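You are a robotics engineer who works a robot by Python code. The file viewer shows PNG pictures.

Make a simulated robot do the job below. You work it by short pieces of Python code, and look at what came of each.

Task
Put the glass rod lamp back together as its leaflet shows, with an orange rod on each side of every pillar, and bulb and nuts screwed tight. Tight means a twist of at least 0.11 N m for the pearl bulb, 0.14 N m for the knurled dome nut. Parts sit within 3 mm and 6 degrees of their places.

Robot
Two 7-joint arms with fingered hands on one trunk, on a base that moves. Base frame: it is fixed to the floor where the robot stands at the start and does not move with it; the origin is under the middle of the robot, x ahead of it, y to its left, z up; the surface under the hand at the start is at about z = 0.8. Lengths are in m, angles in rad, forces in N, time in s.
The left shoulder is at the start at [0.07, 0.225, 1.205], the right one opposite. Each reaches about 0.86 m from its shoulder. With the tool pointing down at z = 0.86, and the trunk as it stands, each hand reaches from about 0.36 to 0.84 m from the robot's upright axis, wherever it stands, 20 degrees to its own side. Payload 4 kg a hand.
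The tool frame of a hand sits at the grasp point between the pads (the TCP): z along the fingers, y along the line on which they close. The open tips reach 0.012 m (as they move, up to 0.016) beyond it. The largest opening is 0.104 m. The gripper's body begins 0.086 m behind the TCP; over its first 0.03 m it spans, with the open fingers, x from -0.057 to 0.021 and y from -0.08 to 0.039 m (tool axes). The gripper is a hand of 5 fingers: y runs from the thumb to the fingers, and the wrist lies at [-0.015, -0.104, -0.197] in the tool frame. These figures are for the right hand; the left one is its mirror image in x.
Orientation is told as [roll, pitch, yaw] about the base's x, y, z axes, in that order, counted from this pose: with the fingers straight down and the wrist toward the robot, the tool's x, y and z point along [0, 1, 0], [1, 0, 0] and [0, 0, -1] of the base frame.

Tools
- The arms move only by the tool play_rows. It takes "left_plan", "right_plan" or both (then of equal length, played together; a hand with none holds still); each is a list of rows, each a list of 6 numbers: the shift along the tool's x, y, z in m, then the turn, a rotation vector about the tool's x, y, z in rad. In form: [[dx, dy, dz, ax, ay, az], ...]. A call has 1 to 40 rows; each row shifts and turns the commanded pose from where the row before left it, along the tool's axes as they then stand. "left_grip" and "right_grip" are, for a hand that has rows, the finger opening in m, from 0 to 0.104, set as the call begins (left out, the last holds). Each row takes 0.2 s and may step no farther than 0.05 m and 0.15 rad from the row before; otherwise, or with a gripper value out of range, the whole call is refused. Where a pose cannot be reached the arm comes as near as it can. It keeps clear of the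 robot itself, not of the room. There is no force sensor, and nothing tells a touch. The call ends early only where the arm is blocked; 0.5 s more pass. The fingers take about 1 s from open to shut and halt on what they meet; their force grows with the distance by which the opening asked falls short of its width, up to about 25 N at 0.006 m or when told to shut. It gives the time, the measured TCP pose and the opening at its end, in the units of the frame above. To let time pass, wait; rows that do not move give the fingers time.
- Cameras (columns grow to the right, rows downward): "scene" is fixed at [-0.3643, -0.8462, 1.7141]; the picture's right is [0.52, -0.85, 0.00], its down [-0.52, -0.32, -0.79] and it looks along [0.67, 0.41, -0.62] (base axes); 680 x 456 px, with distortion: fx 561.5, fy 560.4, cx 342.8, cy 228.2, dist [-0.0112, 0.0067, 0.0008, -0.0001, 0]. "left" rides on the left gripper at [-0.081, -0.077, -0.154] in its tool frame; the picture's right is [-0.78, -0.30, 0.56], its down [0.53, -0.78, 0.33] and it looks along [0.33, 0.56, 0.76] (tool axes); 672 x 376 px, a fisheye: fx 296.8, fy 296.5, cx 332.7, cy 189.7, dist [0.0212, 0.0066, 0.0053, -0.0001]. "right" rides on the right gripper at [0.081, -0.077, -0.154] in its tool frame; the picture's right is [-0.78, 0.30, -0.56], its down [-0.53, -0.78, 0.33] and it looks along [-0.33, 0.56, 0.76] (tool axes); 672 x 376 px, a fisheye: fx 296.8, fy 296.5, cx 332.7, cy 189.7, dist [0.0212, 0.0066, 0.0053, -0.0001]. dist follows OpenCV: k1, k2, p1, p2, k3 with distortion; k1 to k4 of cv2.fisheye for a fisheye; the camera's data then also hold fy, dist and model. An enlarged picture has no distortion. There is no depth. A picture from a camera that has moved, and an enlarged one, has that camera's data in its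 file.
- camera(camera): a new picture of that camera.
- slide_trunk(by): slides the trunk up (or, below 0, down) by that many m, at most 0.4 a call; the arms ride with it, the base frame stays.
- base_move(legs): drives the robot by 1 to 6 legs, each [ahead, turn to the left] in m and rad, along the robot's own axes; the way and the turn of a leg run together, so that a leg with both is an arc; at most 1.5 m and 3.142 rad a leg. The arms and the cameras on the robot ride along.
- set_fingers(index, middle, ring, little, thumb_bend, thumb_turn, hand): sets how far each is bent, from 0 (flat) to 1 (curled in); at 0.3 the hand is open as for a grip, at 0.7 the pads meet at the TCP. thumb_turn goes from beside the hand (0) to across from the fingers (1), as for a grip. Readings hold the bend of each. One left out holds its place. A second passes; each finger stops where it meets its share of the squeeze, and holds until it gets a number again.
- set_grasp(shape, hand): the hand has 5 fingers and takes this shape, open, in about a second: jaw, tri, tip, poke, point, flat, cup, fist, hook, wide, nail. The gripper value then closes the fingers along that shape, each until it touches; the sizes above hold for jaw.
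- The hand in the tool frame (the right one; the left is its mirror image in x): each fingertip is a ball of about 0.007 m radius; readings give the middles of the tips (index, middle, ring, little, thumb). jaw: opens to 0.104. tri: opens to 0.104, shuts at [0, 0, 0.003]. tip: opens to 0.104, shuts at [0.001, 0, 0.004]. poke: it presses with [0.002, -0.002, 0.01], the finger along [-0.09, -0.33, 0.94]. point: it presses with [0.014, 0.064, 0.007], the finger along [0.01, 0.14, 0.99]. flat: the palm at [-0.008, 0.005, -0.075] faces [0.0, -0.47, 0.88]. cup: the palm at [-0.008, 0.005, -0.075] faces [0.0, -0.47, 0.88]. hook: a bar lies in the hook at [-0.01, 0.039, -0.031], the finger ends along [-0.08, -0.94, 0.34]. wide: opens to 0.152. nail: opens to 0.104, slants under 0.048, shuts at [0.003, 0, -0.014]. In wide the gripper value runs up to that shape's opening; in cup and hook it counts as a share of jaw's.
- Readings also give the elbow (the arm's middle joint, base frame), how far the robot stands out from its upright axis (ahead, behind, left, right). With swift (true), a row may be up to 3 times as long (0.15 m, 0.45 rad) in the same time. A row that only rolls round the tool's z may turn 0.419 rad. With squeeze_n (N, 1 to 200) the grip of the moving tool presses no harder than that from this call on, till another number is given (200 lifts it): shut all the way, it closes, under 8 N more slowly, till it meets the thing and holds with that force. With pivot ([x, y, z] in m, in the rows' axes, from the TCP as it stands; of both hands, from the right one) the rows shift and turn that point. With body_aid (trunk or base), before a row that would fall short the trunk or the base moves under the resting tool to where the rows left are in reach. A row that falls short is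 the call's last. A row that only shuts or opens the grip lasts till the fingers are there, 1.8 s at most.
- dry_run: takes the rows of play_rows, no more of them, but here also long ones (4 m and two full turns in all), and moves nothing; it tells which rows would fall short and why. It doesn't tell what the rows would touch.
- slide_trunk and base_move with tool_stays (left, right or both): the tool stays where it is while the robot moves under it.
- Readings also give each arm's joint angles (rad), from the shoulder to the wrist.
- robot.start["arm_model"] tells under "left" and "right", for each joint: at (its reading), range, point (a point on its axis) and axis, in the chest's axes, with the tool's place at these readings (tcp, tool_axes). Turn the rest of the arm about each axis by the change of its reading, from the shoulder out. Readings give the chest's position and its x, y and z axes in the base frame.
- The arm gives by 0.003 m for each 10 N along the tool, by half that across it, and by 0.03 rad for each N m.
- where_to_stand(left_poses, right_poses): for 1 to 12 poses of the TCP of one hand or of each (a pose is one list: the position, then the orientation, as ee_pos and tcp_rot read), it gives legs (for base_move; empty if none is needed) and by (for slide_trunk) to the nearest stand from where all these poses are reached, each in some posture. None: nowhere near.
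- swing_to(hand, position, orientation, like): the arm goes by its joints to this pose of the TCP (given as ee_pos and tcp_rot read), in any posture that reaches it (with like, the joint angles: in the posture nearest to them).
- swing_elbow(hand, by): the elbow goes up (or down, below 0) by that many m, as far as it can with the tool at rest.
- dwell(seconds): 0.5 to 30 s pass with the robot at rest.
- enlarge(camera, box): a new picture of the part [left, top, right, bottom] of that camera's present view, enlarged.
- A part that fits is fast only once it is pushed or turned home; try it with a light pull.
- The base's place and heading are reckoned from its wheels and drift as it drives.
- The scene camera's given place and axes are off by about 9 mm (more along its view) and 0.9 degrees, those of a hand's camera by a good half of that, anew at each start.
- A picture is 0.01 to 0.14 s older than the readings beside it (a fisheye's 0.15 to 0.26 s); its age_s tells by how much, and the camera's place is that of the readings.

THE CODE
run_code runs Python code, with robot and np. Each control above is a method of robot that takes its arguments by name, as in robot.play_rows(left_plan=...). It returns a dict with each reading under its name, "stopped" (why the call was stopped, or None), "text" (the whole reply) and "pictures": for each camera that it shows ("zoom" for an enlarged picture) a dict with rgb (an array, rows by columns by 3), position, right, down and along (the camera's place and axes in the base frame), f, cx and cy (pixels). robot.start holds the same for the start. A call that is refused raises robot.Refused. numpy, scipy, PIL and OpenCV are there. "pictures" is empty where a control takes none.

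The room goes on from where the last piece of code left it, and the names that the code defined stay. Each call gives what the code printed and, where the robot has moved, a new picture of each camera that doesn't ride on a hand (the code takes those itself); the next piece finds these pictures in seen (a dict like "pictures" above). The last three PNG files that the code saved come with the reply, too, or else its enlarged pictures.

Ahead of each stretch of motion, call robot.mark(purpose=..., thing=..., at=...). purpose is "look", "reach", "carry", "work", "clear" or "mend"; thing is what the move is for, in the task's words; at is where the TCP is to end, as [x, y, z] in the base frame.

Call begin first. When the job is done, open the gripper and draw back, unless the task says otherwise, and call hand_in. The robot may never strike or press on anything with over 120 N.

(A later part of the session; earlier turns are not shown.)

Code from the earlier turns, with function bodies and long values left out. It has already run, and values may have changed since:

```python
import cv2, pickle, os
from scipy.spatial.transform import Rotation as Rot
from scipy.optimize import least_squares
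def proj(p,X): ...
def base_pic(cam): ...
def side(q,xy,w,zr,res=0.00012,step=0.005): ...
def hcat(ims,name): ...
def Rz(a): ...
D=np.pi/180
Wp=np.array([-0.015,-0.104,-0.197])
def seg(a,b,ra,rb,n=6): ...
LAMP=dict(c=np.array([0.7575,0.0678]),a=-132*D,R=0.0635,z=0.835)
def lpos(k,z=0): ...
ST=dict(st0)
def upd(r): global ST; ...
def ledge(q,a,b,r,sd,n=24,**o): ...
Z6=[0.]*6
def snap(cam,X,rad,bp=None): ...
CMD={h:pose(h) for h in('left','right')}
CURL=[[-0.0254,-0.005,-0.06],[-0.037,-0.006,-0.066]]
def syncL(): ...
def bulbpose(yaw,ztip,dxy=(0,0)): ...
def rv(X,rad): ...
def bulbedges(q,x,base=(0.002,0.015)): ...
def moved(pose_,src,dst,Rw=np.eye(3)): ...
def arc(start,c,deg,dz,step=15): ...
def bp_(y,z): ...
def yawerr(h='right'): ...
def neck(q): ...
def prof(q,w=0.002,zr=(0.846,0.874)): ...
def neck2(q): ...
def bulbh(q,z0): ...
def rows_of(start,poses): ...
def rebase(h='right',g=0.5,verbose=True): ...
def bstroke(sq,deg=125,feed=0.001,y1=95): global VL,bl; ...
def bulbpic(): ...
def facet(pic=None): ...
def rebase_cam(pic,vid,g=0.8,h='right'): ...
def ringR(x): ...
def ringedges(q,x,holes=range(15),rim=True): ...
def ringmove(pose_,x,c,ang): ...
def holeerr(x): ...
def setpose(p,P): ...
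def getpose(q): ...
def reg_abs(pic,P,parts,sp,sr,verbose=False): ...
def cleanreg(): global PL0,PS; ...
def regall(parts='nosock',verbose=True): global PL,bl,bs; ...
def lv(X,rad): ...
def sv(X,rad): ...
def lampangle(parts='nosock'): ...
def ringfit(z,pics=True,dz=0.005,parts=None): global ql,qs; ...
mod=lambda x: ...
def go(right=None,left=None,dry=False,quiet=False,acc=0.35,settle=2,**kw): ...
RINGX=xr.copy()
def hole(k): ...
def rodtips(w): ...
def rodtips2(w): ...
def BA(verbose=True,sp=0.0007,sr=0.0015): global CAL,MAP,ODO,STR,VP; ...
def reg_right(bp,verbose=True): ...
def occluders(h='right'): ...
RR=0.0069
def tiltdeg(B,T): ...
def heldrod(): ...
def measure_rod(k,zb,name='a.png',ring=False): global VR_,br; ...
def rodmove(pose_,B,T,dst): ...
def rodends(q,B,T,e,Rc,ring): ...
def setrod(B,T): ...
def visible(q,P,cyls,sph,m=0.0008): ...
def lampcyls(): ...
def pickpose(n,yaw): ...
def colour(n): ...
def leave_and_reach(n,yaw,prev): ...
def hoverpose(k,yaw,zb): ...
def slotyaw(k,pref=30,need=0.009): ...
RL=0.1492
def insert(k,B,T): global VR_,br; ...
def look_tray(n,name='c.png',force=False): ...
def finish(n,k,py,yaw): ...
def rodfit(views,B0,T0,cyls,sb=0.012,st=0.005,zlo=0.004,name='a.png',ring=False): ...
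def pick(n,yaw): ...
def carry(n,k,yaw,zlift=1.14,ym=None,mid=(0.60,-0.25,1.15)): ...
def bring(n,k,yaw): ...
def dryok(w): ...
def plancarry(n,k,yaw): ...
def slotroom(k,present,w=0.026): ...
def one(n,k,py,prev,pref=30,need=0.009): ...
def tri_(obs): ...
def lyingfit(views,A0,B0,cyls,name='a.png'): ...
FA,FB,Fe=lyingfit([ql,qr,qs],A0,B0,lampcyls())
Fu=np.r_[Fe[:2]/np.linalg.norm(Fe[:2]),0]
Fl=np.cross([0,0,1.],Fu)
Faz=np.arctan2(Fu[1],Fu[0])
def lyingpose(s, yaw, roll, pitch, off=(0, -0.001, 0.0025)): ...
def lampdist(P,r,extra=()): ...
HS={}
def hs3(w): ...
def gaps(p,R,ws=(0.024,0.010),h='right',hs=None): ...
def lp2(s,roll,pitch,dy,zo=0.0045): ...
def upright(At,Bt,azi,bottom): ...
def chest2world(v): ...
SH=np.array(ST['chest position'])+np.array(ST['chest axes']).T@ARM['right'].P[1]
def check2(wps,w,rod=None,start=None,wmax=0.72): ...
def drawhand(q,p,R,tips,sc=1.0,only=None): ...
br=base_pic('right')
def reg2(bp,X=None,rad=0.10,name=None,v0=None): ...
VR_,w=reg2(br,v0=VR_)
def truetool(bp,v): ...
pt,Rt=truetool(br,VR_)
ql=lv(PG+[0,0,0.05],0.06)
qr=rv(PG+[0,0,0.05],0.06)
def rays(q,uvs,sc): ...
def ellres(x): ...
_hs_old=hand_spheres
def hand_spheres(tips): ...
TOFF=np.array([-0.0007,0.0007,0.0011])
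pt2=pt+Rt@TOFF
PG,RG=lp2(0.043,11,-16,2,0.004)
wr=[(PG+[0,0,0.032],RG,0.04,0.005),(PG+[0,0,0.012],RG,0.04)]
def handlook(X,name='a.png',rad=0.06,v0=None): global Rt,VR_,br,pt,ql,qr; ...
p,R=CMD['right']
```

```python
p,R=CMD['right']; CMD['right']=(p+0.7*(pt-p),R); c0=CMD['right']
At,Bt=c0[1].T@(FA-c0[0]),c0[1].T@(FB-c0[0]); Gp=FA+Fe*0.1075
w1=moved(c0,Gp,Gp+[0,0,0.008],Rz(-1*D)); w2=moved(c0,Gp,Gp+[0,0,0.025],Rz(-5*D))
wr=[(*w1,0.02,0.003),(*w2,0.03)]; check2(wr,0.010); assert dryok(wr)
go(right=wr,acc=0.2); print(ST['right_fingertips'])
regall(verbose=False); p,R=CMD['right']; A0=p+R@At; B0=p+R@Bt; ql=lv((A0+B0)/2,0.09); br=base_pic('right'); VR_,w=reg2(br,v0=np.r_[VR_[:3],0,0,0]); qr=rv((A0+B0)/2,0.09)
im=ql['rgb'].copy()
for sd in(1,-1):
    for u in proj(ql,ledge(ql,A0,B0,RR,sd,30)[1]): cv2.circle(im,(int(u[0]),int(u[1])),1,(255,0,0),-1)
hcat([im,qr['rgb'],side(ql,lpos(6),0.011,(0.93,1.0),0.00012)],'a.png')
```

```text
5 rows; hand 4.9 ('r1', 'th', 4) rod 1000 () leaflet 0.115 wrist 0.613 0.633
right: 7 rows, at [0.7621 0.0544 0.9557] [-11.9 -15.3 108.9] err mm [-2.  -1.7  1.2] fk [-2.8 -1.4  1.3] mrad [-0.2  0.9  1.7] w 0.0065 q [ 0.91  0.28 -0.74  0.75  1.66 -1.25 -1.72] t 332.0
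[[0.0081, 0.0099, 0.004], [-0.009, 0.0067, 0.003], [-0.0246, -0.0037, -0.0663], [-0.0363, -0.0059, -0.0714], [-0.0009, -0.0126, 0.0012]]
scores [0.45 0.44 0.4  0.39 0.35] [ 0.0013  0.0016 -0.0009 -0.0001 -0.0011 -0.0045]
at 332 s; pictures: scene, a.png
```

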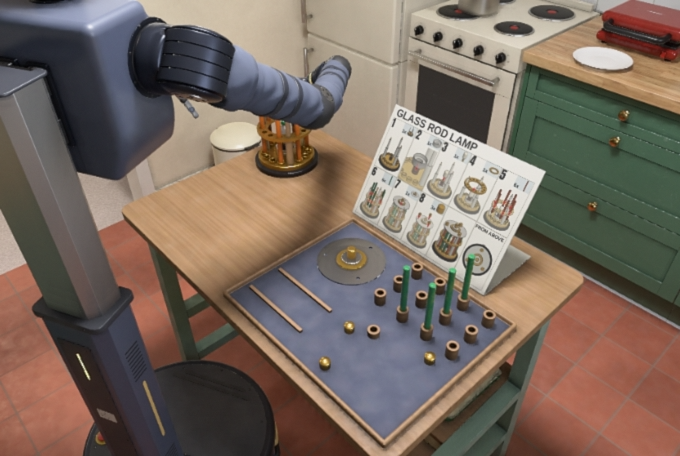

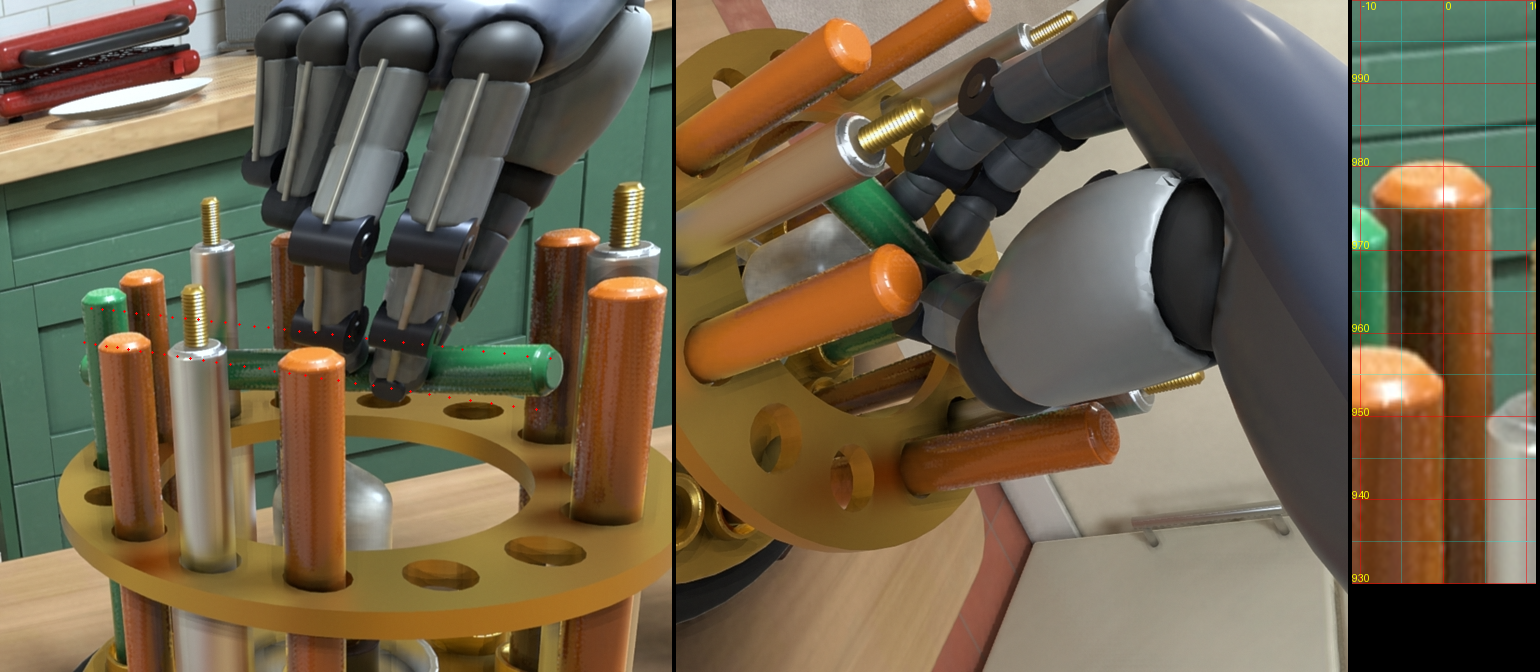

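```python
pt,Rt=truetool(br,VR_); pt=pt+Rt@TOFF; print('true-cmd',np.round((pt-CMD['right'][0])*1000,1))
A1=A0+[0,0,0.005]; B1=B0-[0,0,0.017]
A1,B1,e1=lyingfit([ql,qr],A1,B1,lampcyls(),'a.png'); print(A1,B1,np.degrees(np.arctan2(e1[1],e1[0])),np.degrees(np.arcsin(e1[2])))
a_,b_=Rt.T@(A1-pt),Rt.T@(B1-pt); et=(b_-a_)/RL; print('tool',a_,b_,'angles',np.degrees(np.arcsin(et[1:])))
for i in(0,1,4):
    t=np.array(ST['right_fingertips'][i]); d=t-a_; s=d@et; print(i,round(s,4),np.round((d-s*et)*1000,1))
u=e1[:2]/np.linalg.norm(e1[:2])
for k in (0,1,5,6,14):
    d=lpos(k)[:2]-A1[:2]; print(k,np.round(d@u*1000,1),np.round((u[0]*d[1]-u[1]*d[0])*1000,1))
print(ST['right_bend'])
```

```text
true-cmd [-1.1 -0.8  0.4]
fit [ 0.7228  0.0468  0.9543  0.0248 -0.0134] n 31 med px 0.27 inl 1.0
[0.7228 0.0468 0.9543] [0.8662 0.0831 0.9344] 14.194168912320743 -7.6759435312854905
tool [ 0.0403  0.0045 -0.0065] [-0.1008 -0.0119  0.0393] angles [-6.307  17.8584]
0 0.033 [-0.9  9.1  0.4]
1 0.0493 [-2.7  7.6 -5.6]
4 0.0432 [ -0.4 -12.3  -5.6]
0 -7.0 -20.1
1 11.9 -39.0
5 104.1 -14.5
6 111.1 11.3
14 -16.5 4.9
[0.67, 0.7, 1.0, 1.0, 0.65, 1.0]
at 332 s; pictures: a.png
```

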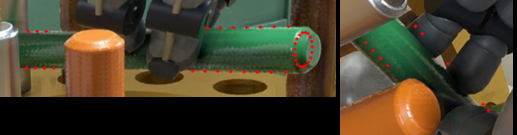

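```python
q1=lv(pt+Rt@[0.015,0,0.003],0.04); q2=rv(pt+Rt@[0.01,0,0.003],0.04); ims=[]
for q in(q1,q2):
    im=np.clip((q['rgb']/255.)**0.6*255,0,255).astype('uint8'); im=cv2.resize(im,None,fx=1.15,fy=1.15,interpolation=cv2.INTER_CUBIC).copy()
    for sd in(1,-1):
        for u in proj(q,ledge(q,A1,B1,RR,sd,90)[1]): cv2.circle(im,(int(u[0]*1.15),int(u[1]*1.15)),1,(255,0,0),-1)
    for t in np.array(ST['right_fingertips'])[[0,1,4]]:
        Y=pt+Rt@t; u=proj(q,Y[None])[0]; cv2.circle(im,(int((u[0]+.5)*1.15*16),int((u[1]+.5)*1.15*16)),int(q['f']*0.007/np.linalg.norm(Y-q['position'])*1.15*16),(255,255,0),1,cv2.LINE_AA,4)
    ims.append(im)
hcat(ims,'a.png')
```

```text
at 332 s; pictures: a.png
```

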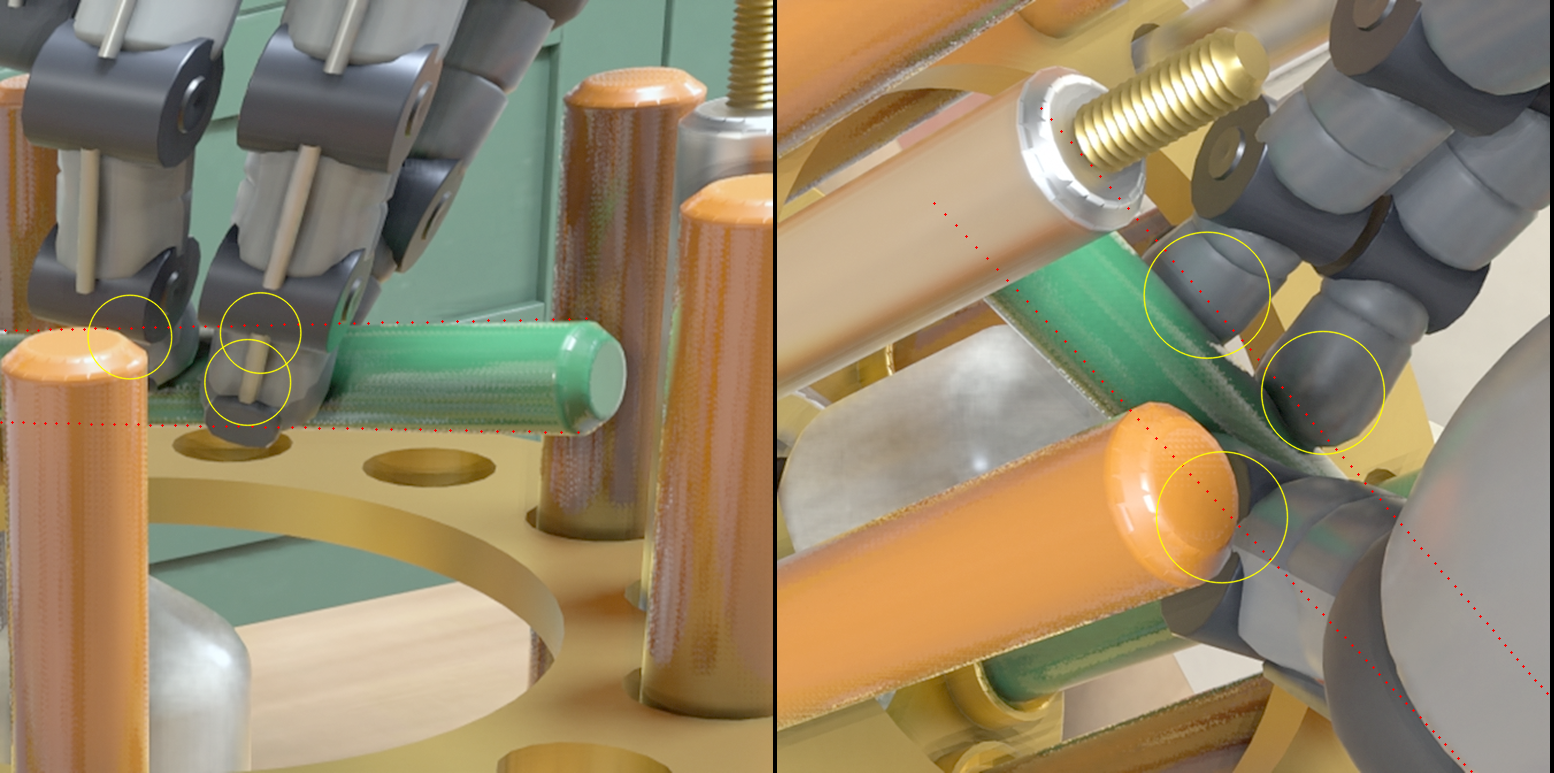

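```python
def setlying(head,sg):
    global FA,FB,Fe,Fu,Fl,Faz
    Faz=head*D; Fu=np.array([np.cos(Faz),np.sin(Faz),0]); Fl=np.cross([0,0,1.],Fu); Fe=Fu.copy()
    # tangent to pillar 5
    P5=lpos(5,RINGX[2]+0.0069); FA=P5+Fl*0.0139-Fu*sg; FB=FA+Fe*RL
FA0,FB0=FA.copy(),FB.copy()
def tipsw(w): return [[0.0085,w/2+.007,0.004],[-0.009,w/2+.007,0.0035]]+CURL+[[0,-w/2-.007,0.0025]]
def hs3(w):
    if w not in HS:
        t=tipsw(w); sp,lab=hand_spheres(t); HS[w]=(np.r_[sp,[np.r_[t[4],0.0088]]],lab+['th'])
    return HS[w]
HS.clear()
for head in(13.5,15,16.5):
  for sg in(0.104,0.109):
    setlying(head,sg); rd=lampdist(np.linspace(FA+Fe*0.005,FB,60),np.full(60,0.0069)); 
    print('head',head,sg,'A radius',round(np.linalg.norm(FA[:2]-LAMP['c'])*1000,1),{k:round(v.min()*1000,1) for k,v in rd.items() if v.min()<0.004})
    for s in(0.032,0.037,0.042,0.047,0.055,0.062):
        best=[]
        for roll in (-3,0,3,6):
            for pitch in range(-36,-7,4):
                for dy in(-4,0,4,8):
                    g=gaps(*lp2(s,roll,pitch,dy,0.0025),ws=(0.021,0.009)); best.append((min(a[0]+(2.5 if a[1] in('ring','bulb') else 0) for a in g),roll,pitch,dy,g[:4]))
        print('   ',s,max(best,key=lambda a:a[0]))
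```

```text
head 13.5 0.104 A radius 48.8 {'P5': np.float64(0.1), 'r6': np.float64(-1.9), 'bulb': np.float64(0.2), 'ring': np.float64(0.0)}
    0.032 (3.2, 0, -24, 8, [(0.7, 'bulb', 'f1'), (2.3, 'ring', 'th'), (3.4, 'r1', 'th'), (7.1, 'r4', 'f3')])
    0.037 (3.4, 6, -28, 8, [(0.9, 'ring', 'th'), (1.3, 'bulb', 'f1'), (5.1, 'r4', 'f3'), (7.1, 'r1', 'th')])
    0.042 (2.8, 6, -24, 8, [(0.3, 'bulb', 'f1'), (3.0, 'ring', 'th'), (4.8, 'r4', 'f3'), (7.4, 'r1', 'th')])
    0.047 (2.1, 6, -24, 8, [(-0.4, 'bulb', 'f0'), (2.2, 'r4', 'f3'), (3.0, 'ring', 'th'), (7.0, 'P5', 'f3')])
    0.055 (-0.8, 6, -24, 8, [(-2.6, 'bulb', 'f0'), (-0.8, 'P5', 'f3'), (0.1, 'r4', 'f3'), (2.6, 'ring', 'th')])
    0.062 (-2.5, 6, -8, 8, [(-5.0, 'bulb', 'f0'), (-2.3, 'P5', 'f3'), (0.8, 'r6', 'f3'), (5.4, 'r4', 'th')])
head 13.5 0.109 A radius 53.6 {'P5': np.float64(0.0), 'r6': np.float64(-1.9), 'r14': np.float64(3.4), 'bulb': np.float64(0.2), 'ring': np.float64(0.0)}
    0.032 (-0.7, -3, -20, 8, [(-0.7, 'r1', 'th'), (1.5, 'bulb', 'f1'), (2.4, 'ring', 'th'), (10.7, 'r4', 'f3')])
    0.037 (3.2, 0, -24, 8, [(0.7, 'bulb', 'f1'), (2.3, 'ring', 'th'), (3.4, 'r1', 'th'), (7.1, 'r4', 'f3')])
    0.042 (3.4, 6, -28, 8, [(0.9, 'ring', 'th'), (1.3, 'bulb', 'f1'), (5.1, 'r4', 'f3'), (7.1, 'r1', 'th')])
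    0.047 (2.8, 6, -24, 8, [(0.3, 'bulb', 'f1'), (3.0, 'ring', 'th'), (4.8, 'r4', 'f3'), (7.4, 'r1', 'th')])
    0.055 (0.8999999999999999, 6, -24, 8, [(-1.6, 'bulb', 'f0'), (1.0, 'r4', 'f3'), (2.9, 'ring', 'th'), (4.1, 'P5', 'f3')])
    0.062 (-2.0, 6, -20, 0, [(-3.0, 'bulb', 'f0'), (-2.0, 'P5', 'f3'), (-1.0, 'r4', 'f3'), (2.4, 'r6', 'f3')])
head 15 0.104 A radius 50.0 {'P5': np.float64(0.1), 'r6': np.float64(-2.1), 'bulb': np.float64(1.2), 'ring': np.float64(0.0)}
    0.032 (3.6, 0, -24, 8, [(1.1, 'bulb', 'f1'), (1.2, 'ring', 'th'), (4.2, 'r1', 'th'), (6.4, 'r4', 'f3')])
    0.037 (3.2, 6, -24, 8, [(0.7, 'bulb', 'f1'), (2.2, 'ring', 'th'), (6.9, 'r1', 'th'), (7.0, 'r4', 'f3')])
    0.042 (3.0, 6, -24, 8, [(0.5, 'bulb', 'f1'), (2.5, 'ring', 'th'), (4.1, 'r4', 'f3'), (9.7, 'r1', 'th')])
    0.047 (2.4, 3, -20, 8, [(-0.1, 'bulb', 'f0'), (3.6, 'r4', 'f3'), (3.8, 'ring', 'th'), (3.9, 'P5', 'f3')])
    0.055 (-0.8, 6, -24, 8, [(-2.2, 'bulb', 'f0'), (-0.8, 'P5', 'f3'), (-0.3, 'r4', 'f3'), (1.8, 'ring', 'th')])
    0.062 (-2.5, 6, -8, 8, [(-5.0, 'bulb', 'f0'), (-2.3, 'P5', 'f3'), (1.5, 'r6', 'f3'), (4.6, 'ring', 'th')])
head 15 0.109 A radius 54.7 {'P5': np.float64(0.0), 'r6': np.float64(-2.1), 'r14': np.float64(3.9), 'bulb': np.float64(1.2), 'ring': np.float64(0.0)}
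    0.032 (0.1, -3, -16, 8, [(0.1, 'r1', 'th'), (1.2, 'bulb', 'f1'), (2.9, 'ring', 'th'), (12.9, 'r4', 'f3')])
    0.037 (3.6, 0, -24, 8, [(1.1, 'bulb', 'f1'), (1.2, 'ring', 'th'), (4.2, 'r1', 'th'), (6.4, 'r4', 'f3')])
    0.042 (3.2, 6, -24, 8, [(0.7, 'bulb', 'f1'), (2.2, 'ring', 'th'), (6.9, 'r1', 'th'), (7.0, 'r4', 'f3')])
    0.047 (3.0, 6, -24, 8, [(0.5, 'bulb', 'f1'), (2.5, 'ring', 'th'), (4.1, 'r4', 'f3'), (9.7, 'r1', 'th')])
    0.055 (0.9, 3, -20, 8, [(-1.3, 'bulb', 'f0'), (0.9, 'P5', 'f3'), (3.1, 'r4', 'f3'), (3.6, 'ring', 'th')])
    0.062 (-2.0, 6, -20, 0, [(-2.8, 'bulb', 'f0'), (-2.0, 'P5', 'f3'), (-1.3, 'r4', 'f3'), (2.9, 'r6', 'f3')])
head 16.5 0.104 A radius 51.2 {'P5': np.float64(0.1), 'r6': np.float64(-2.3), 'bulb': np.float64(2.2), 'ring': np.float64(0.0)}
    0.032 (3.7, 3, -20, 8, [(1.2, 'bulb', 'f1'), (1.8, 'ring', 'th'), (4.0, 'r1', 'th'), (10.5, 'r4', 'f3')])
    0.037 (3.6, 6, -24, 8, [(1.1, 'bulb', 'f1'), (1.1, 'ring', 'th'), (6.3, 'r4', 'f3'), (8.5, 'r1', 'th')])
    0.042 (3.2, 6, -24, 8, [(0.7, 'bulb', 'f1'), (1.6, 'ring', 'th'), (3.5, 'r4', 'f3'), (11.8, 'r1', 'th')])
    0.047 (2.8, 6, -20, 8, [(0.3, 'bulb', 'f0'), (3.0, 'ring', 'th'), (4.7, 'r4', 'f3'), (6.7, 'P5', 'f3')])
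    0.055 (-0.7000000000000002, 6, -16, -4, [(-3.2, 'bulb', 'f0'), (-0.4, 'r4', 'f3'), (-0.3, 'P5', 'f3'), (3.7, 'r6', 'f3')])
    0.062 (-2.7, 6, -8, 8, [(-5.2, 'bulb', 'f0'), (-2.3, 'P5', 'f3'), (2.2, 'r6', 'f3'), (3.8, 'ring', 'th')])
head 16.5 0.109 A radius 55.9 {'P0': np.float64(2.7), 'P5': np.float64(0.0), 'r6': np.float64(-2.3), 'bulb': np.float64(2.2), 'ring': np.float64(0.0)}
    0.032 (0.8, -3, -16, 8, [(0.8, 'r1', 'th'), (1.6, 'ring', 'th'), (1.9, 'bulb', 'f1'), (12.2, 'r4', 'f3')])
    0.037 (3.7, 3, -20, 8, [(1.2, 'bulb', 'f1'), (1.8, 'ring', 'th'), (4.0, 'r1', 'th'), (10.5, 'r4', 'f3')])
    0.042 (3.6, 6, -24, 8, [(1.1, 'bulb', 'f1'), (1.1, 'ring', 'th'), (6.3, 'r4', 'f3'), (8.5, 'r1', 'th')])
    0.047 (3.2, 6, -24, 8, [(0.7, 'bulb', 'f1'), (1.6, 'ring', 'th'), (3.5, 'r4', 'f3'), (11.8, 'r1', 'th')])
    0.055 (1.5, 6, -20, 8, [(-1.0, 'bulb', 'f0'), (2.9, 'ring', 'th'), (3.7, 'P5', 'f3'), (3.8, 'r4', 'f3')])
    0.062 (-1.7000000000000002, 6, -12, 8, [(-4.2, 'bulb', 'f0'), (-1.3, 'P5', 'f3'), (4.8, 'ring', 'th'), (5.7, 'r6', 'f3')])
at 332 s; pictures: none, as the robot has not moved
```

```python
setlying(14,0.110)
for s in(0.040,0.043):
  for roll in(3,6,9,12):
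    for pitch in(-20,-24,-28):
        for dy in(2,7):
            p,R=lp2(s,roll,pitch,dy,0.002); print(s,roll,pitch,dy,'wrist',round(np.linalg.norm(p+R@Wp-SH),3),round(np.linalg.norm(p+R@Wp-SH+[0,0,0.1]),3),gaps(p,R,ws=(0.021,0.009))[:4])
```

```text
0.04 3 -20 2 wrist 0.644 0.608 [(-1.2, 'bulb', 'f1'), (0.2, 'r1', 'th'), (2.8, 'ring', 'th'), (7.2, 'r4', 'f3')]
0.04 3 -20 7 wrist 0.651 0.616 [(-0.8, 'bulb', 'f1'), (2.1, 'r1', 'th'), (3.3, 'ring', 'th'), (9.9, 'r4', 'f3')]
0.04 3 -24 2 wrist 0.65 0.613 [(-0.3, 'bulb', 'f1'), (1.6, 'r1', 'th'), (1.6, 'ring', 'th'), (4.7, 'r4', 'f3')]
0.04 3 -24 7 wrist 0.657 0.621 [(0.1, 'bulb', 'f1'), (1.9, 'ring', 'th'), (4.3, 'r1', 'th'), (7.2, 'r4', 'f3')]
0.04 3 -28 2 wrist 0.657 0.618 [(-0.4, 'ring', 'th'), (0.6, 'bulb', 'f1'), (1.9, 'r1', 'th'), (2.6, 'r4', 'f3')]
0.04 3 -28 7 wrist 0.664 0.626 [(-0.1, 'ring', 'th'), (1.0, 'bulb', 'f1'), (4.5, 'r1', 'th'), (4.8, 'r4', 'f3')]
0.04 6 -20 2 wrist 0.636 0.6 [(-1.3, 'r1', 'th'), (-0.7, 'bulb', 'f1'), (2.8, 'ring', 'th'), (9.1, 'r4', 'f3')]
0.04 6 -20 7 wrist 0.643 0.608 [(-0.4, 'bulb', 'f1'), (0.4, 'r1', 'th'), (3.4, 'ring', 'th'), (10.9, 'P0', 'palm')]
0.04 6 -24 2 wrist 0.643 0.606 [(0.2, 'bulb', 'f1'), (0.6, 'r1', 'th'), (1.6, 'ring', 'th'), (6.8, 'r4', 'f3')]
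0.04 6 -24 7 wrist 0.65 0.613 [(0.5, 'bulb', 'f1'), (2.0, 'ring', 'th'), (3.3, 'r1', 'th'), (9.1, 'r4', 'f3')]
0.04 6 -28 2 wrist 0.651 0.612 [(-0.4, 'ring', 'th'), (1.1, 'bulb', 'f1'), (1.3, 'r1', 'th'), (4.8, 'r4', 'f3')]
0.04 6 -28 7 wrist 0.658 0.619 [(0.0, 'ring', 'th'), (1.4, 'bulb', 'f1'), (3.9, 'r1', 'th'), (6.8, 'r4', 'f3')]
0.04 9 -20 2 wrist 0.629 0.592 [(-2.4, 'r1', 'th'), (-0.2, 'bulb', 'f1'), (2.8, 'ring', 'th'), (8.2, 'P0', 'palm')]
0.04 9 -20 7 wrist 0.636 0.6 [(-1.0, 'r1', 'th'), (0.0, 'bulb', 'f1'), (3.5, 'ring', 'th'), (6.7, 'P0', 'palm')]
0.04 9 -24 2 wrist 0.637 0.599 [(-0.3, 'r1', 'th'), (0.6, 'bulb', 'f1'), (1.6, 'ring', 'th'), (7.0, 'P0', 'palm')]
0.04 9 -24 7 wrist 0.643 0.606 [(0.9, 'bulb', 'f1'), (2.1, 'ring', 'th'), (2.2, 'r1', 'th'), (5.6, 'P0', 'palm')]
0.04 9 -28 2 wrist 0.645 0.605 [(-0.5, 'ring', 'th'), (0.7, 'r1', 'th'), (1.5, 'bulb', 'f1'), (6.4, 'P0', 'palm')]
0.04 9 -28 7 wrist 0.651 0.613 [(0.1, 'ring', 'th'), (1.9, 'bulb', 'f1'), (3.3, 'r1', 'th'), (4.1, 'P0', 'palm')]
0.04 12 -20 2 wrist 0.622 0.585 [(-3.2, 'r1', 'th'), (0.2, 'bulb', 'f1'), (2.8, 'ring', 'th'), (4.1, 'P0', 'palm')]
0.04 12 -20 7 wrist 0.628 0.592 [(-2.1, 'r1', 'th'), (0.4, 'bulb', 'f1'), (2.6, 'P0', 'palm'), (3.5, 'ring', 'th')]
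0.04 12 -24 2 wrist 0.63 0.592 [(-1.2, 'r1', 'th'), (1.1, 'bulb', 'f1'), (1.5, 'ring', 'th'), (2.7, 'P0', 'palm')]
0.04 12 -24 7 wrist 0.637 0.599 [(1.3, 'P0', 'palm'), (1.3, 'r1', 'th'), (1.4, 'bulb', 'f1'), (2.2, 'ring', 'th')]
0.04 12 -28 2 wrist 0.639 0.599 [(-0.5, 'ring', 'th'), (0.1, 'r1', 'th'), (2.0, 'bulb', 'f1'), (2.2, 'P0', 'palm')]
0.04 12 -28 7 wrist 0.645 0.606 [(-0.1, 'P0', 'palm'), (0.2, 'ring', 'th'), (2.3, 'bulb', 'f1'), (2.7, 'r1', 'th')]
0.043 3 -20 2 wrist 0.646 0.611 [(-1.6, 'bulb', 'f1'), (1.8, 'r1', 'th'), (3.3, 'ring', 'th'), (5.3, 'r4', 'f3')]
0.043 3 -20 7 wrist 0.654 0.619 [(-1.3, 'bulb', 'f1'), (3.8, 'ring', 'th'), (3.9, 'r1', 'th'), (8.3, 'r4', 'f3')]
0.043 3 -24 2 wrist 0.653 0.616 [(-0.7, 'bulb', 'f1'), (1.8, 'ring', 'th'), (2.6, 'r4', 'f3'), (4.3, 'r1', 'th')]
0.043 3 -24 7 wrist 0.66 0.623 [(-0.4, 'bulb', 'f1'), (2.1, 'ring', 'th'), (5.3, 'r4', 'f3'), (6.3, 'r1', 'th')]
0.043 3 -28 2 wrist 0.66 0.621 [(-0.2, 'ring', 'th'), (0.2, 'bulb', 'f1'), (0.3, 'r4', 'f3'), (4.9, 'r1', 'th')]
0.043 3 -28 7 wrist 0.667 0.629 [(0.1, 'ring', 'th'), (0.5, 'bulb', 'f1'), (2.6, 'r4', 'f3'), (7.5, 'r1', 'th')]
0.043 6 -20 2 wrist 0.639 0.603 [(-1.1, 'bulb', 'f1'), (-0.1, 'r1', 'th'), (3.3, 'ring', 'th'), (7.0, 'r4', 'f3')]
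0.043 6 -20 7 wrist 0.646 0.611 [(-1.0, 'bulb', 'f1'), (1.9, 'r1', 'th'), (3.9, 'ring', 'th'), (9.8, 'r4', 'f3')]
0.043 6 -24 2 wrist 0.646 0.609 [(-0.2, 'bulb', 'f1'), (1.8, 'ring', 'th'), (2.8, 'r1', 'th'), (4.5, 'r4', 'f3')]
0.043 6 -24 7 wrist 0.653 0.616 [(-0.0, 'bulb', 'f1'), (2.2, 'ring', 'th'), (4.7, 'r1', 'th'), (7.0, 'r4', 'f3')]
0.043 6 -28 2 wrist 0.654 0.615 [(-0.2, 'ring', 'th'), (0.7, 'bulb', 'f1'), (2.3, 'r4', 'f3'), (4.2, 'r1', 'th')]
0.043 6 -28 7 wrist 0.66 0.622 [(0.3, 'ring', 'th'), (0.9, 'bulb', 'f1'), (4.5, 'r4', 'f3'), (6.9, 'r1', 'th')]
0.043 9 -20 2 wrist 0.632 0.595 [(-1.6, 'r1', 'th'), (-0.7, 'bulb', 'f1'), (3.3, 'ring', 'th'), (9.0, 'r4', 'f3')]
0.043 9 -20 7 wrist 0.638 0.603 [(-0.6, 'bulb', 'f1'), (0.2, 'r1', 'th'), (3.9, 'ring', 'th'), (9.1, 'P0', 'palm')]
0.043 9 -24 2 wrist 0.639 0.602 [(0.2, 'bulb', 'f1'), (1.7, 'r1', 'th'), (1.8, 'ring', 'th'), (6.6, 'r4', 'f3')]
0.043 9 -24 7 wrist 0.646 0.609 [(0.4, 'bulb', 'f1'), (2.3, 'ring', 'th'), (3.3, 'r1', 'th'), (8.1, 'P0', 'palm')]
0.043 9 -28 2 wrist 0.648 0.608 [(-0.2, 'ring', 'th'), (1.1, 'bulb', 'f1'), (3.4, 'r1', 'th'), (4.5, 'r4', 'f3')]
0.043 9 -28 7 wrist 0.654 0.615 [(0.4, 'ring', 'th'), (1.3, 'bulb', 'f1'), (6.0, 'r1', 'th'), (6.6, 'r4', 'f3')]
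0.043 12 -20 2 wrist 0.625 0.588 [(-2.8, 'r1', 'th'), (-0.2, 'bulb', 'f1'), (3.3, 'ring', 'th'), (6.3, 'P0', 'palm')]
0.043 12 -20 7 wrist 0.631 0.595 [(-1.3, 'r1', 'th'), (-0.2, 'bulb', 'f1'), (4.0, 'ring', 'th'), (4.8, 'P0', 'palm')]
0.043 12 -24 2 wrist 0.633 0.595 [(0.6, 'bulb', 'f1'), (0.8, 'r1', 'th'), (1.7, 'ring', 'th'), (5.1, 'P0', 'palm')]
0.043 12 -24 7 wrist 0.639 0.602 [(0.7, 'bulb', 'f1'), (2.0, 'r1', 'th'), (2.4, 'ring', 'th'), (3.7, 'P0', 'palm')]
0.043 12 -28 2 wrist 0.642 0.602 [(-0.2, 'ring', 'th'), (1.5, 'bulb', 'f1'), (2.6, 'r1', 'th'), (4.7, 'P0', 'palm')]
0.043 12 -28 7 wrist 0.648 0.609 [(0.5, 'ring', 'th'), (1.7, 'bulb', 'f1'), (2.4, 'P0', 'palm'), (4.9, 'r1', 'th')]
at 332 s; pictures: none, as the robot has not moved
```

```python
FA,FB=FA0,FB0
XA=A1+e1*0.008
def shots(): return snap('left',XA,0.025,base_pic('left'))['rgb'], snap('left',pt+Rt@[0,0.01,-0.005],0.025,base_pic('left'))['rgb']
s0=shots(); f0=np.array(ST['right_fingertips'])
upd(robot.dwell(seconds=0.6)); s1=shots(); print(np.array(ST['right_fingertips'])-f0, ST['right_gripper_width'],ST['clock'])
def shift(a,b,box):
    x0,y0,x1,y1=box; g=lambda im:cv2.GaussianBlur(cv2.cvtColor(im,cv2.COLOR_RGB2GRAY).astype('float32'),(0,0),2)
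    m=np.zeros(a.shape[:2],'uint8'); m[y0:y1,x0:x1]=1; W=np.eye(2,3,dtype='float32'); _,W=cv2.findTransformECC(g(a),g(b),W,cv2.MOTION_TRANSLATION,(3,100,1e-6),m); return W[:,2]
print(s0[0].shape); hcat([s0[0],s1[0],np.clip(np.abs(s0[0].astype(int)-s1[0])*4,0,255).astype('uint8')],'a.png')
print('end A px',shift(s0[0],s1[0],(250,260,480,410)),'finger',shift(s0[1],s1[1],(200,200,470,400)),'mm/px',50/672)
```

```text
[[0.     0.     0.    ]
 [0.     0.     0.    ]
 [0.     0.     0.    ]
 [0.     0.     0.    ]
 [0.0011 0.0005 0.0009]] 0.0069 332.6
(672, 672, 3)
end A px [-4.2902 -3.6645] finger [-4.2217 -4.5487] mm/px 0.0744047619047619
at 333 s; pictures: scene
```

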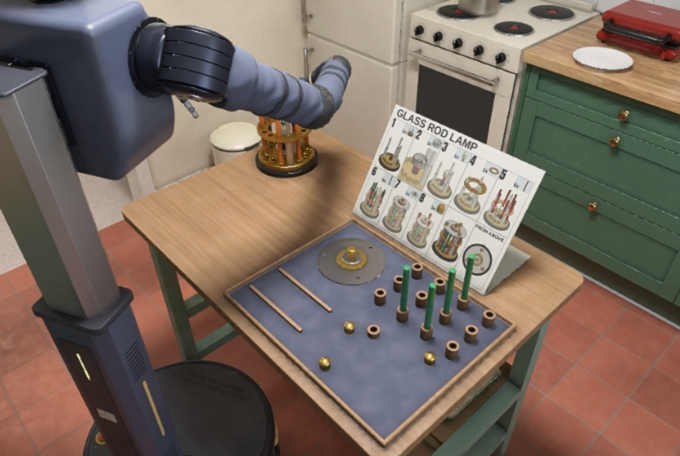

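```python
p,R=CMD['right']; CMD['right']=(p+0.7*(pt-p),R); c0=CMD['right']
At,Bt=c0[1].T@(A1-c0[0]),c0[1].T@(B1-c0[0]); Gp=A1+e1*0.105
w1=moved(c0,Gp,Gp+[0,0,0.010],Rz(-3*D)); w2=moved(c0,Gp,Gp+[0,0,0.030],Rz(-8*D)); w3=moved(c0,Gp,Gp+[0,0,0.085],Rz(-8*D))
wr=[(*w1,0.018,0.004),(*w2,0.03,0.008),(*w3,0.06)]; check2(wr,0.010,rod=(At,Bt)); assert dryok(wr)
go(right=wr,acc=0.2); print(ST['right_fingertips'])
regall(verbose=False); p,R=CMD['right']; A0=p+R@At; B0=p+R@Bt; ql=lv((A0+B0)/2,0.10); br=base_pic('right'); VR_,w=reg2(br,v0=np.r_[VR_[:3],0,0,0]); qr=rv((A0+B0)/2,0.09)
ims=[]
for q in(ql,qr):
    im=q['rgb'].copy()
    for sd in(1,-1):
        for u in proj(q,ledge(q,A0,B0,RR,sd,30)[1]): cv2.circle(im,(int(u[0]),int(u[1])),1,(255,0,0),-1)
    ims.append(im)
hcat(ims+[side(lv(lpos(6,0.96),0.05),lpos(6),0.011,(0.93,1.0),0.00012)],'b.png')
```

```text
12 rows; hand 3.4 ('r1', 'th', 0) rod -2.6 ('r6', 0) leaflet 0.123 wrist 0.564 0.609
right: 14 rows, at [0.7605 0.0631 1.0402] [-12.1 -15.1 101.2] err mm [-1.1 -1.1  0.4] fk [ 0.6 -0.1  0.8] mrad [-2.3 -3.4  5.3] w 0.007 q [ 0.92  0.41 -0.75  1.12  1.59 -1.17 -1.31] t 335.5
[[0.0084, 0.0076, 0.0027], [-0.0084, 0.0082, 0.0035], [-0.0246, -0.0037, -0.0663], [-0.0363, -0.0059, -0.0714], [-0.0022, -0.0117, 0.0022]]
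scores [0.39 0.39 0.37 0.37 0.31] [-0.      0.0014  0.0013 -0.0005  0.0001 -0.0029]
at 336 s; pictures: scene, b.png
```

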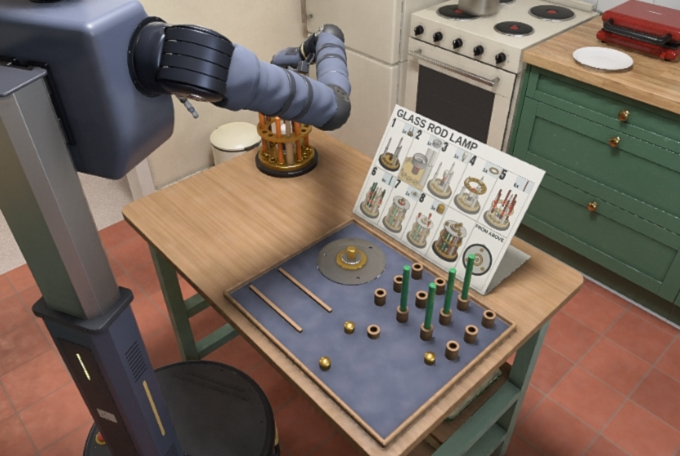

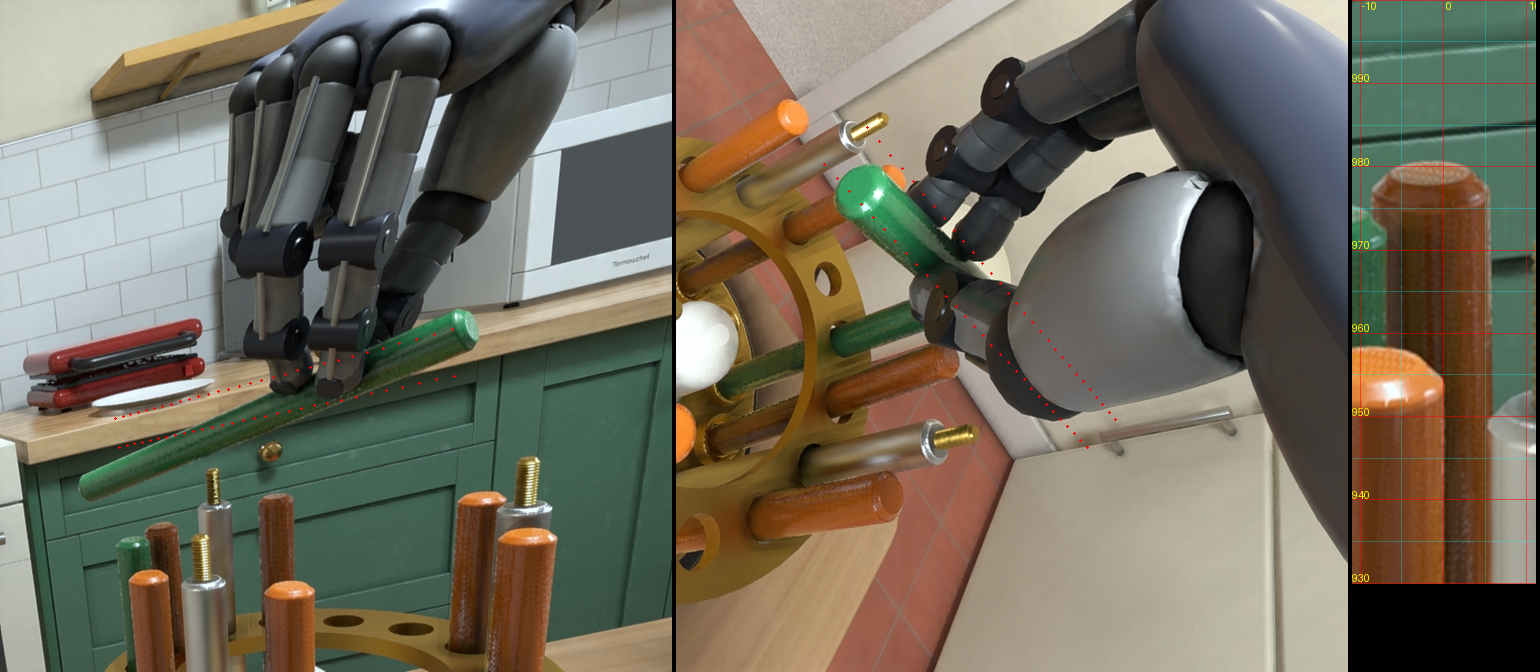

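```python
pt,Rt=truetool(br,VR_); pt=pt+Rt@TOFF; print('true-cmd',np.round((pt-CMD['right'][0])*1000,1))
def ray(q,uv):
    d=q['along']+q['right']*(uv[0]-q['cx'])/q['f']+q['down']*(uv[1]-q['cy'])/q['f']; return q['position'],d/np.linalg.norm(d)
def f(X): return np.concatenate([proj(ql,X[None])[0]-[470,326],proj(qr,X[None])[0]-[860-676,188]])
s=least_squares(f,A0,x_scale=1e-3); A2=s.x; print(A2,s.fun)
o,d=ray(ql,(84,488)); b=d@(A2-o); disc=b*b-(np.sum((A2-o)**2)-RL**2); cands=[o+d*(b+sg*np.sqrt(max(disc,0))) for sg in(1,-1)]; print(cands,disc)
qs=sv(pt,0.13); ims=[]
for q in(qs,):
    im=np.clip((q['rgb']/255.)**0.7*255,0,255).astype('uint8')
    for c in cands+[A2]:
        u=proj(q,c[None])[0]; cv2.circle(im,(int(u[0]),int(u[1])),4,(255,0,0),1)
    ims.append(im)
q1=lv(pt+Rt@[0.0,0,0.005],0.04); q2=rv(pt+Rt@[0.01,0,0.003],0.045)
for q in(q1,q2):
    im=np.clip((q['rgb']/255.)**0.55*255,0,255).astype('uint8')
    for t in np.array(ST['right_fingertips'])[[0,1,4]]:
        Y=pt+Rt@t; u=proj(q,Y[None])[0]; cv2.circle(im,(int((u[0]+.5)*16),int((u[1]+.5)*16)),int(q['f']*0.007/np.linalg.norm(Y-q['position'])*16),(255,255,0),1,cv2.LINE_AA,4)
    ims.append(im)
hcat(ims[1:],'a.png'); hcat(ims[:1],'c.png')
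```

```text
true-cmd [ 0.7 -0.1  0.6]
[0.726  0.0479 1.0453] [-0.3341 -0.3547 -0.362   0.0232]
[array([0.8556, 0.1064, 1.0002]), array([0.714 , 0.1961, 1.0324])] 0.007281171950615034
at 336 s; pictures: a.png, c.png
```

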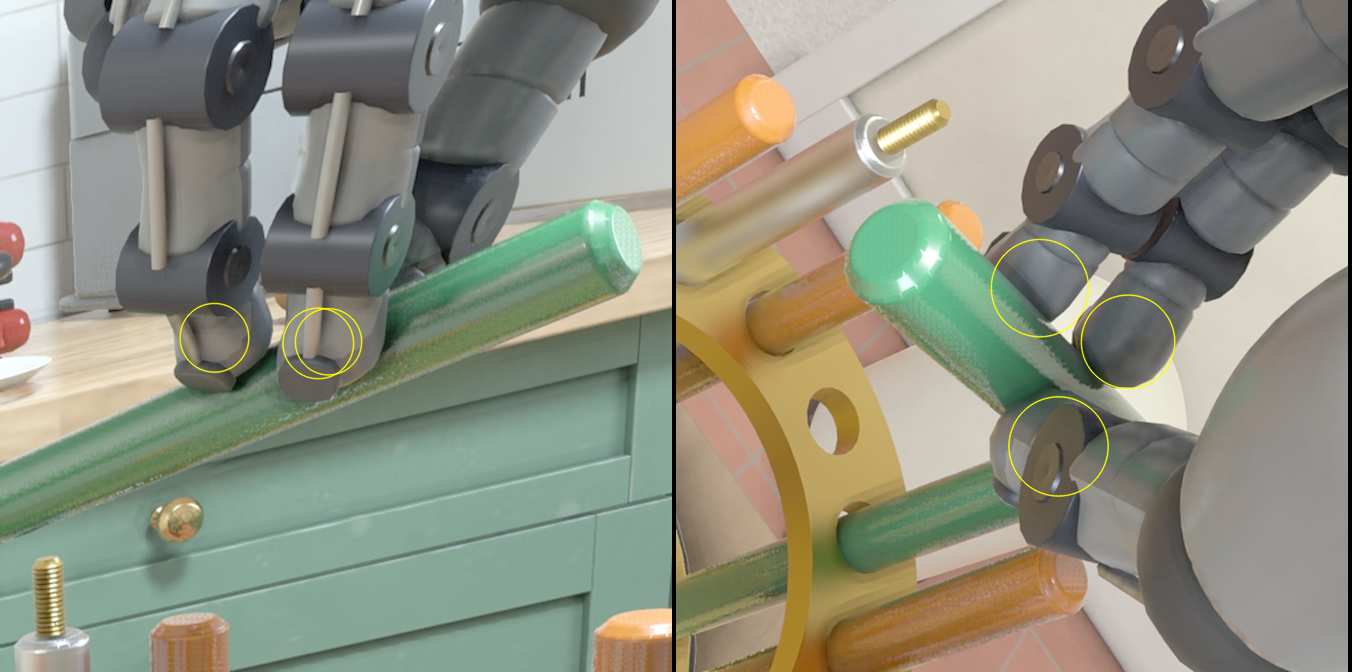

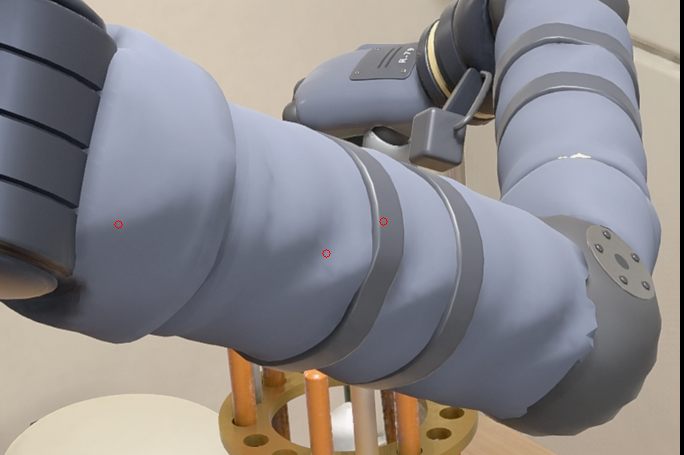

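```python
A2,B2,e2=lyingfit([ql,qr],A2,cands[0],lampcyls(),'b.png'); print(A2,B2,np.degrees(np.arctan2(e2[1],e2[0])),np.degrees(np.arcsin(e2[2])))
a_,b_=Rt.T@(A2-pt),Rt.T@(B2-pt); et=(b_-a_)/RL; print('tool',a_,b_,'angles',np.degrees(np.arcsin(et[1:])))
for i in(0,1,4):
    t=np.array(ST['right_fingertips'][i]); d=t-a_; s=d@et; print(i,round(s,4),np.round((d-s*et)*1000,1),round(np.linalg.norm(d-s*et)*1000,1))
print(ST['right_bend'],ST['text'][:1500])
```

```text
fit [ 0.7253  0.048   1.0449  0.0401 -0.0307] n 82 med px 0.21 inl 0.93
[0.7253 0.048  1.0449] [0.8562 0.1035 0.9999] 22.989823627530953 -17.565735524172595
tool [ 0.0371 -0.0072 -0.0147] [-0.0883  0.0095  0.0644] angles [ 6.4201 31.9958]
0 0.035 [ 0.7 10.9 -1.2] 11.0
1 0.0496 [-3.8  9.8 -8.1] 13.3
4 0.0415 [-4.5 -9.2 -5.1] 11.4
[0.7, 0.69, 1.0, 1.0, 0.65, 1.0] clock: 335.5
left_ee_pos: [0.6861, 0.2904, 0.9815]
left_tcp_rot: [-0.561, -0.616, -0.054]
left_gripper_width: 0.1037
left_shape: jaw
left_bend: [0.3, 0.3, 0.3, 0.3, 0.3, 0.97]
left_fingertips: [[-0.0058, 0.0579, 0.0023], [0.0117, 0.059, 0.0042], [0.028, 0.0604, 0.0001], [0.0426, 0.0573, -0.0189], [-0.0004, -0.059, 0.0017]]
left_joint angles: [0.305, 0.536, -0.419, 1.421, 1.798, -0.461, -0.791]
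left_elbow: [0.2064, 0.4281, 1.0846]
right_ee_pos: [0.7605, 0.0631, 1.0402]
right_tcp_rot: [-0.212, -0.264, 1.766]
right_gripper_width: 0.007
right_shape: tri
right_bend: [0.7, 0.69, 1.0, 1.0, 0.65, 1.0]
right_fingertips: [[0.0084, 0.0076, 0.0027], [-0.0084, 0.0082, 0.0035], [-0.0246, -0.0037, -0.0663], [-0.0363, -0.0059, -0.0714], [-0.0022, -0.0117, 0.0022]]
right_joint angles: [0.916, 0.41, -0.754, 1.122, 1.593, -1.166, -1.312]
right_elbow: [0.5041, -0.2574, 1.1755]
right joints allow a turn about the tool's z of: [3.491, -1.222]
trunk travel left (down, up): [-0.847, 0.093]
robot x, y, heading: [0.1146, 0.0094, 0.204]
stands out: [0.688, 0.27, 0.461, 0.423]
chest position: [0.1169, 0.0134, 1.3524]
chest axes: [[0.9786, 0.2058, -0.0003], [-0.2058, 0.9786, 0.0], [0.0003, 0.0001, 1.0]]
at 336 s; pictures: b.png
```

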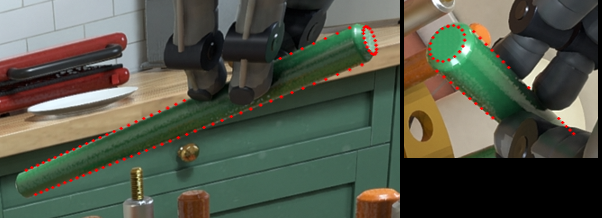

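```python
def boxof(X,rad):
    return snap('left',X,rad,base_pic('left'))
XB=B2-e2*0.008; XA=A2+e2*0.008; XF=pt+Rt@[0,0.02,-0.012]
def shots():
    b=base_pic('left'); return [snap('left',X,0.025,b)['rgb'] for X in(XA,XB,XF,lpos(10,0.99))]
s0=shots(); upd(robot.dwell(seconds=0.5)); s1=shots(); print(ST['right_fingertips'], ST['right_gripper_width'],ST['clock'])
for nm,a,b in zip(('A','B','finger','stud'),s0,s1): print(nm,np.round(shift(a,b,(240,260,440,410))*50/672,2))
hcat([cv2.resize(np.clip(np.abs(a.astype(int)-b)*4,0,255).astype('uint8'),None,fx=.5,fy=.5) for a,b in zip(s0,s1)],'c.png')
```

```text
[[0.0094, 0.0088, 0.0046], [-0.0094, 0.0068, 0.0029], [-0.0246, -0.0037, -0.0663], [-0.0363, -0.0059, -0.0714], [-0.0015, -0.012, 0.0019]] 0.0075 336.0
A [-0.71 -0.32]
Traceback (most recent call last):
  File "code148", line 7, in <module>
    for nm,a,b in zip(('A','B','finger','stud'),s0,s1): print(nm,np.round(shift(a,b,(240,260,440,410))*50/672,2))
                                                                          ~~~~~^^^^^^^^^^^^^^^^^^^^^^^
  File "code144", line 8, in shift
    m=np.zeros(a.shape[:2],'uint8'); m[y0:y1,x0:x1]=1; W=np.eye(2,3,dtype='float32'); _,W=cv2.findTransformECC(g(a),g(b),W,cv2.MOTION_TRANSLATION,(3,100,1e-6),m); return W[:,2]
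                                                                                          ~~~~~~~~~~~~~~~~~~~~^^^^^^^^^^^^^^^^^^^^^^^^^^^^^^^^^^^^^^^^^^^^^^^^^^^
cv2.error: OpenCV(4.12.0) /io/opencv/modules/video/src/ecc.cpp:589: error: (-7:Iterations do not converge) The algorithm stopped before its convergence. The correlation is going to be minimized. Images may be uncorrelated or non-overlapped in function 'findTransformECC'
at 336 s; pictures: scene, 1058_zoom.png, 1059_zoom.png, 1060_zoom.png
```

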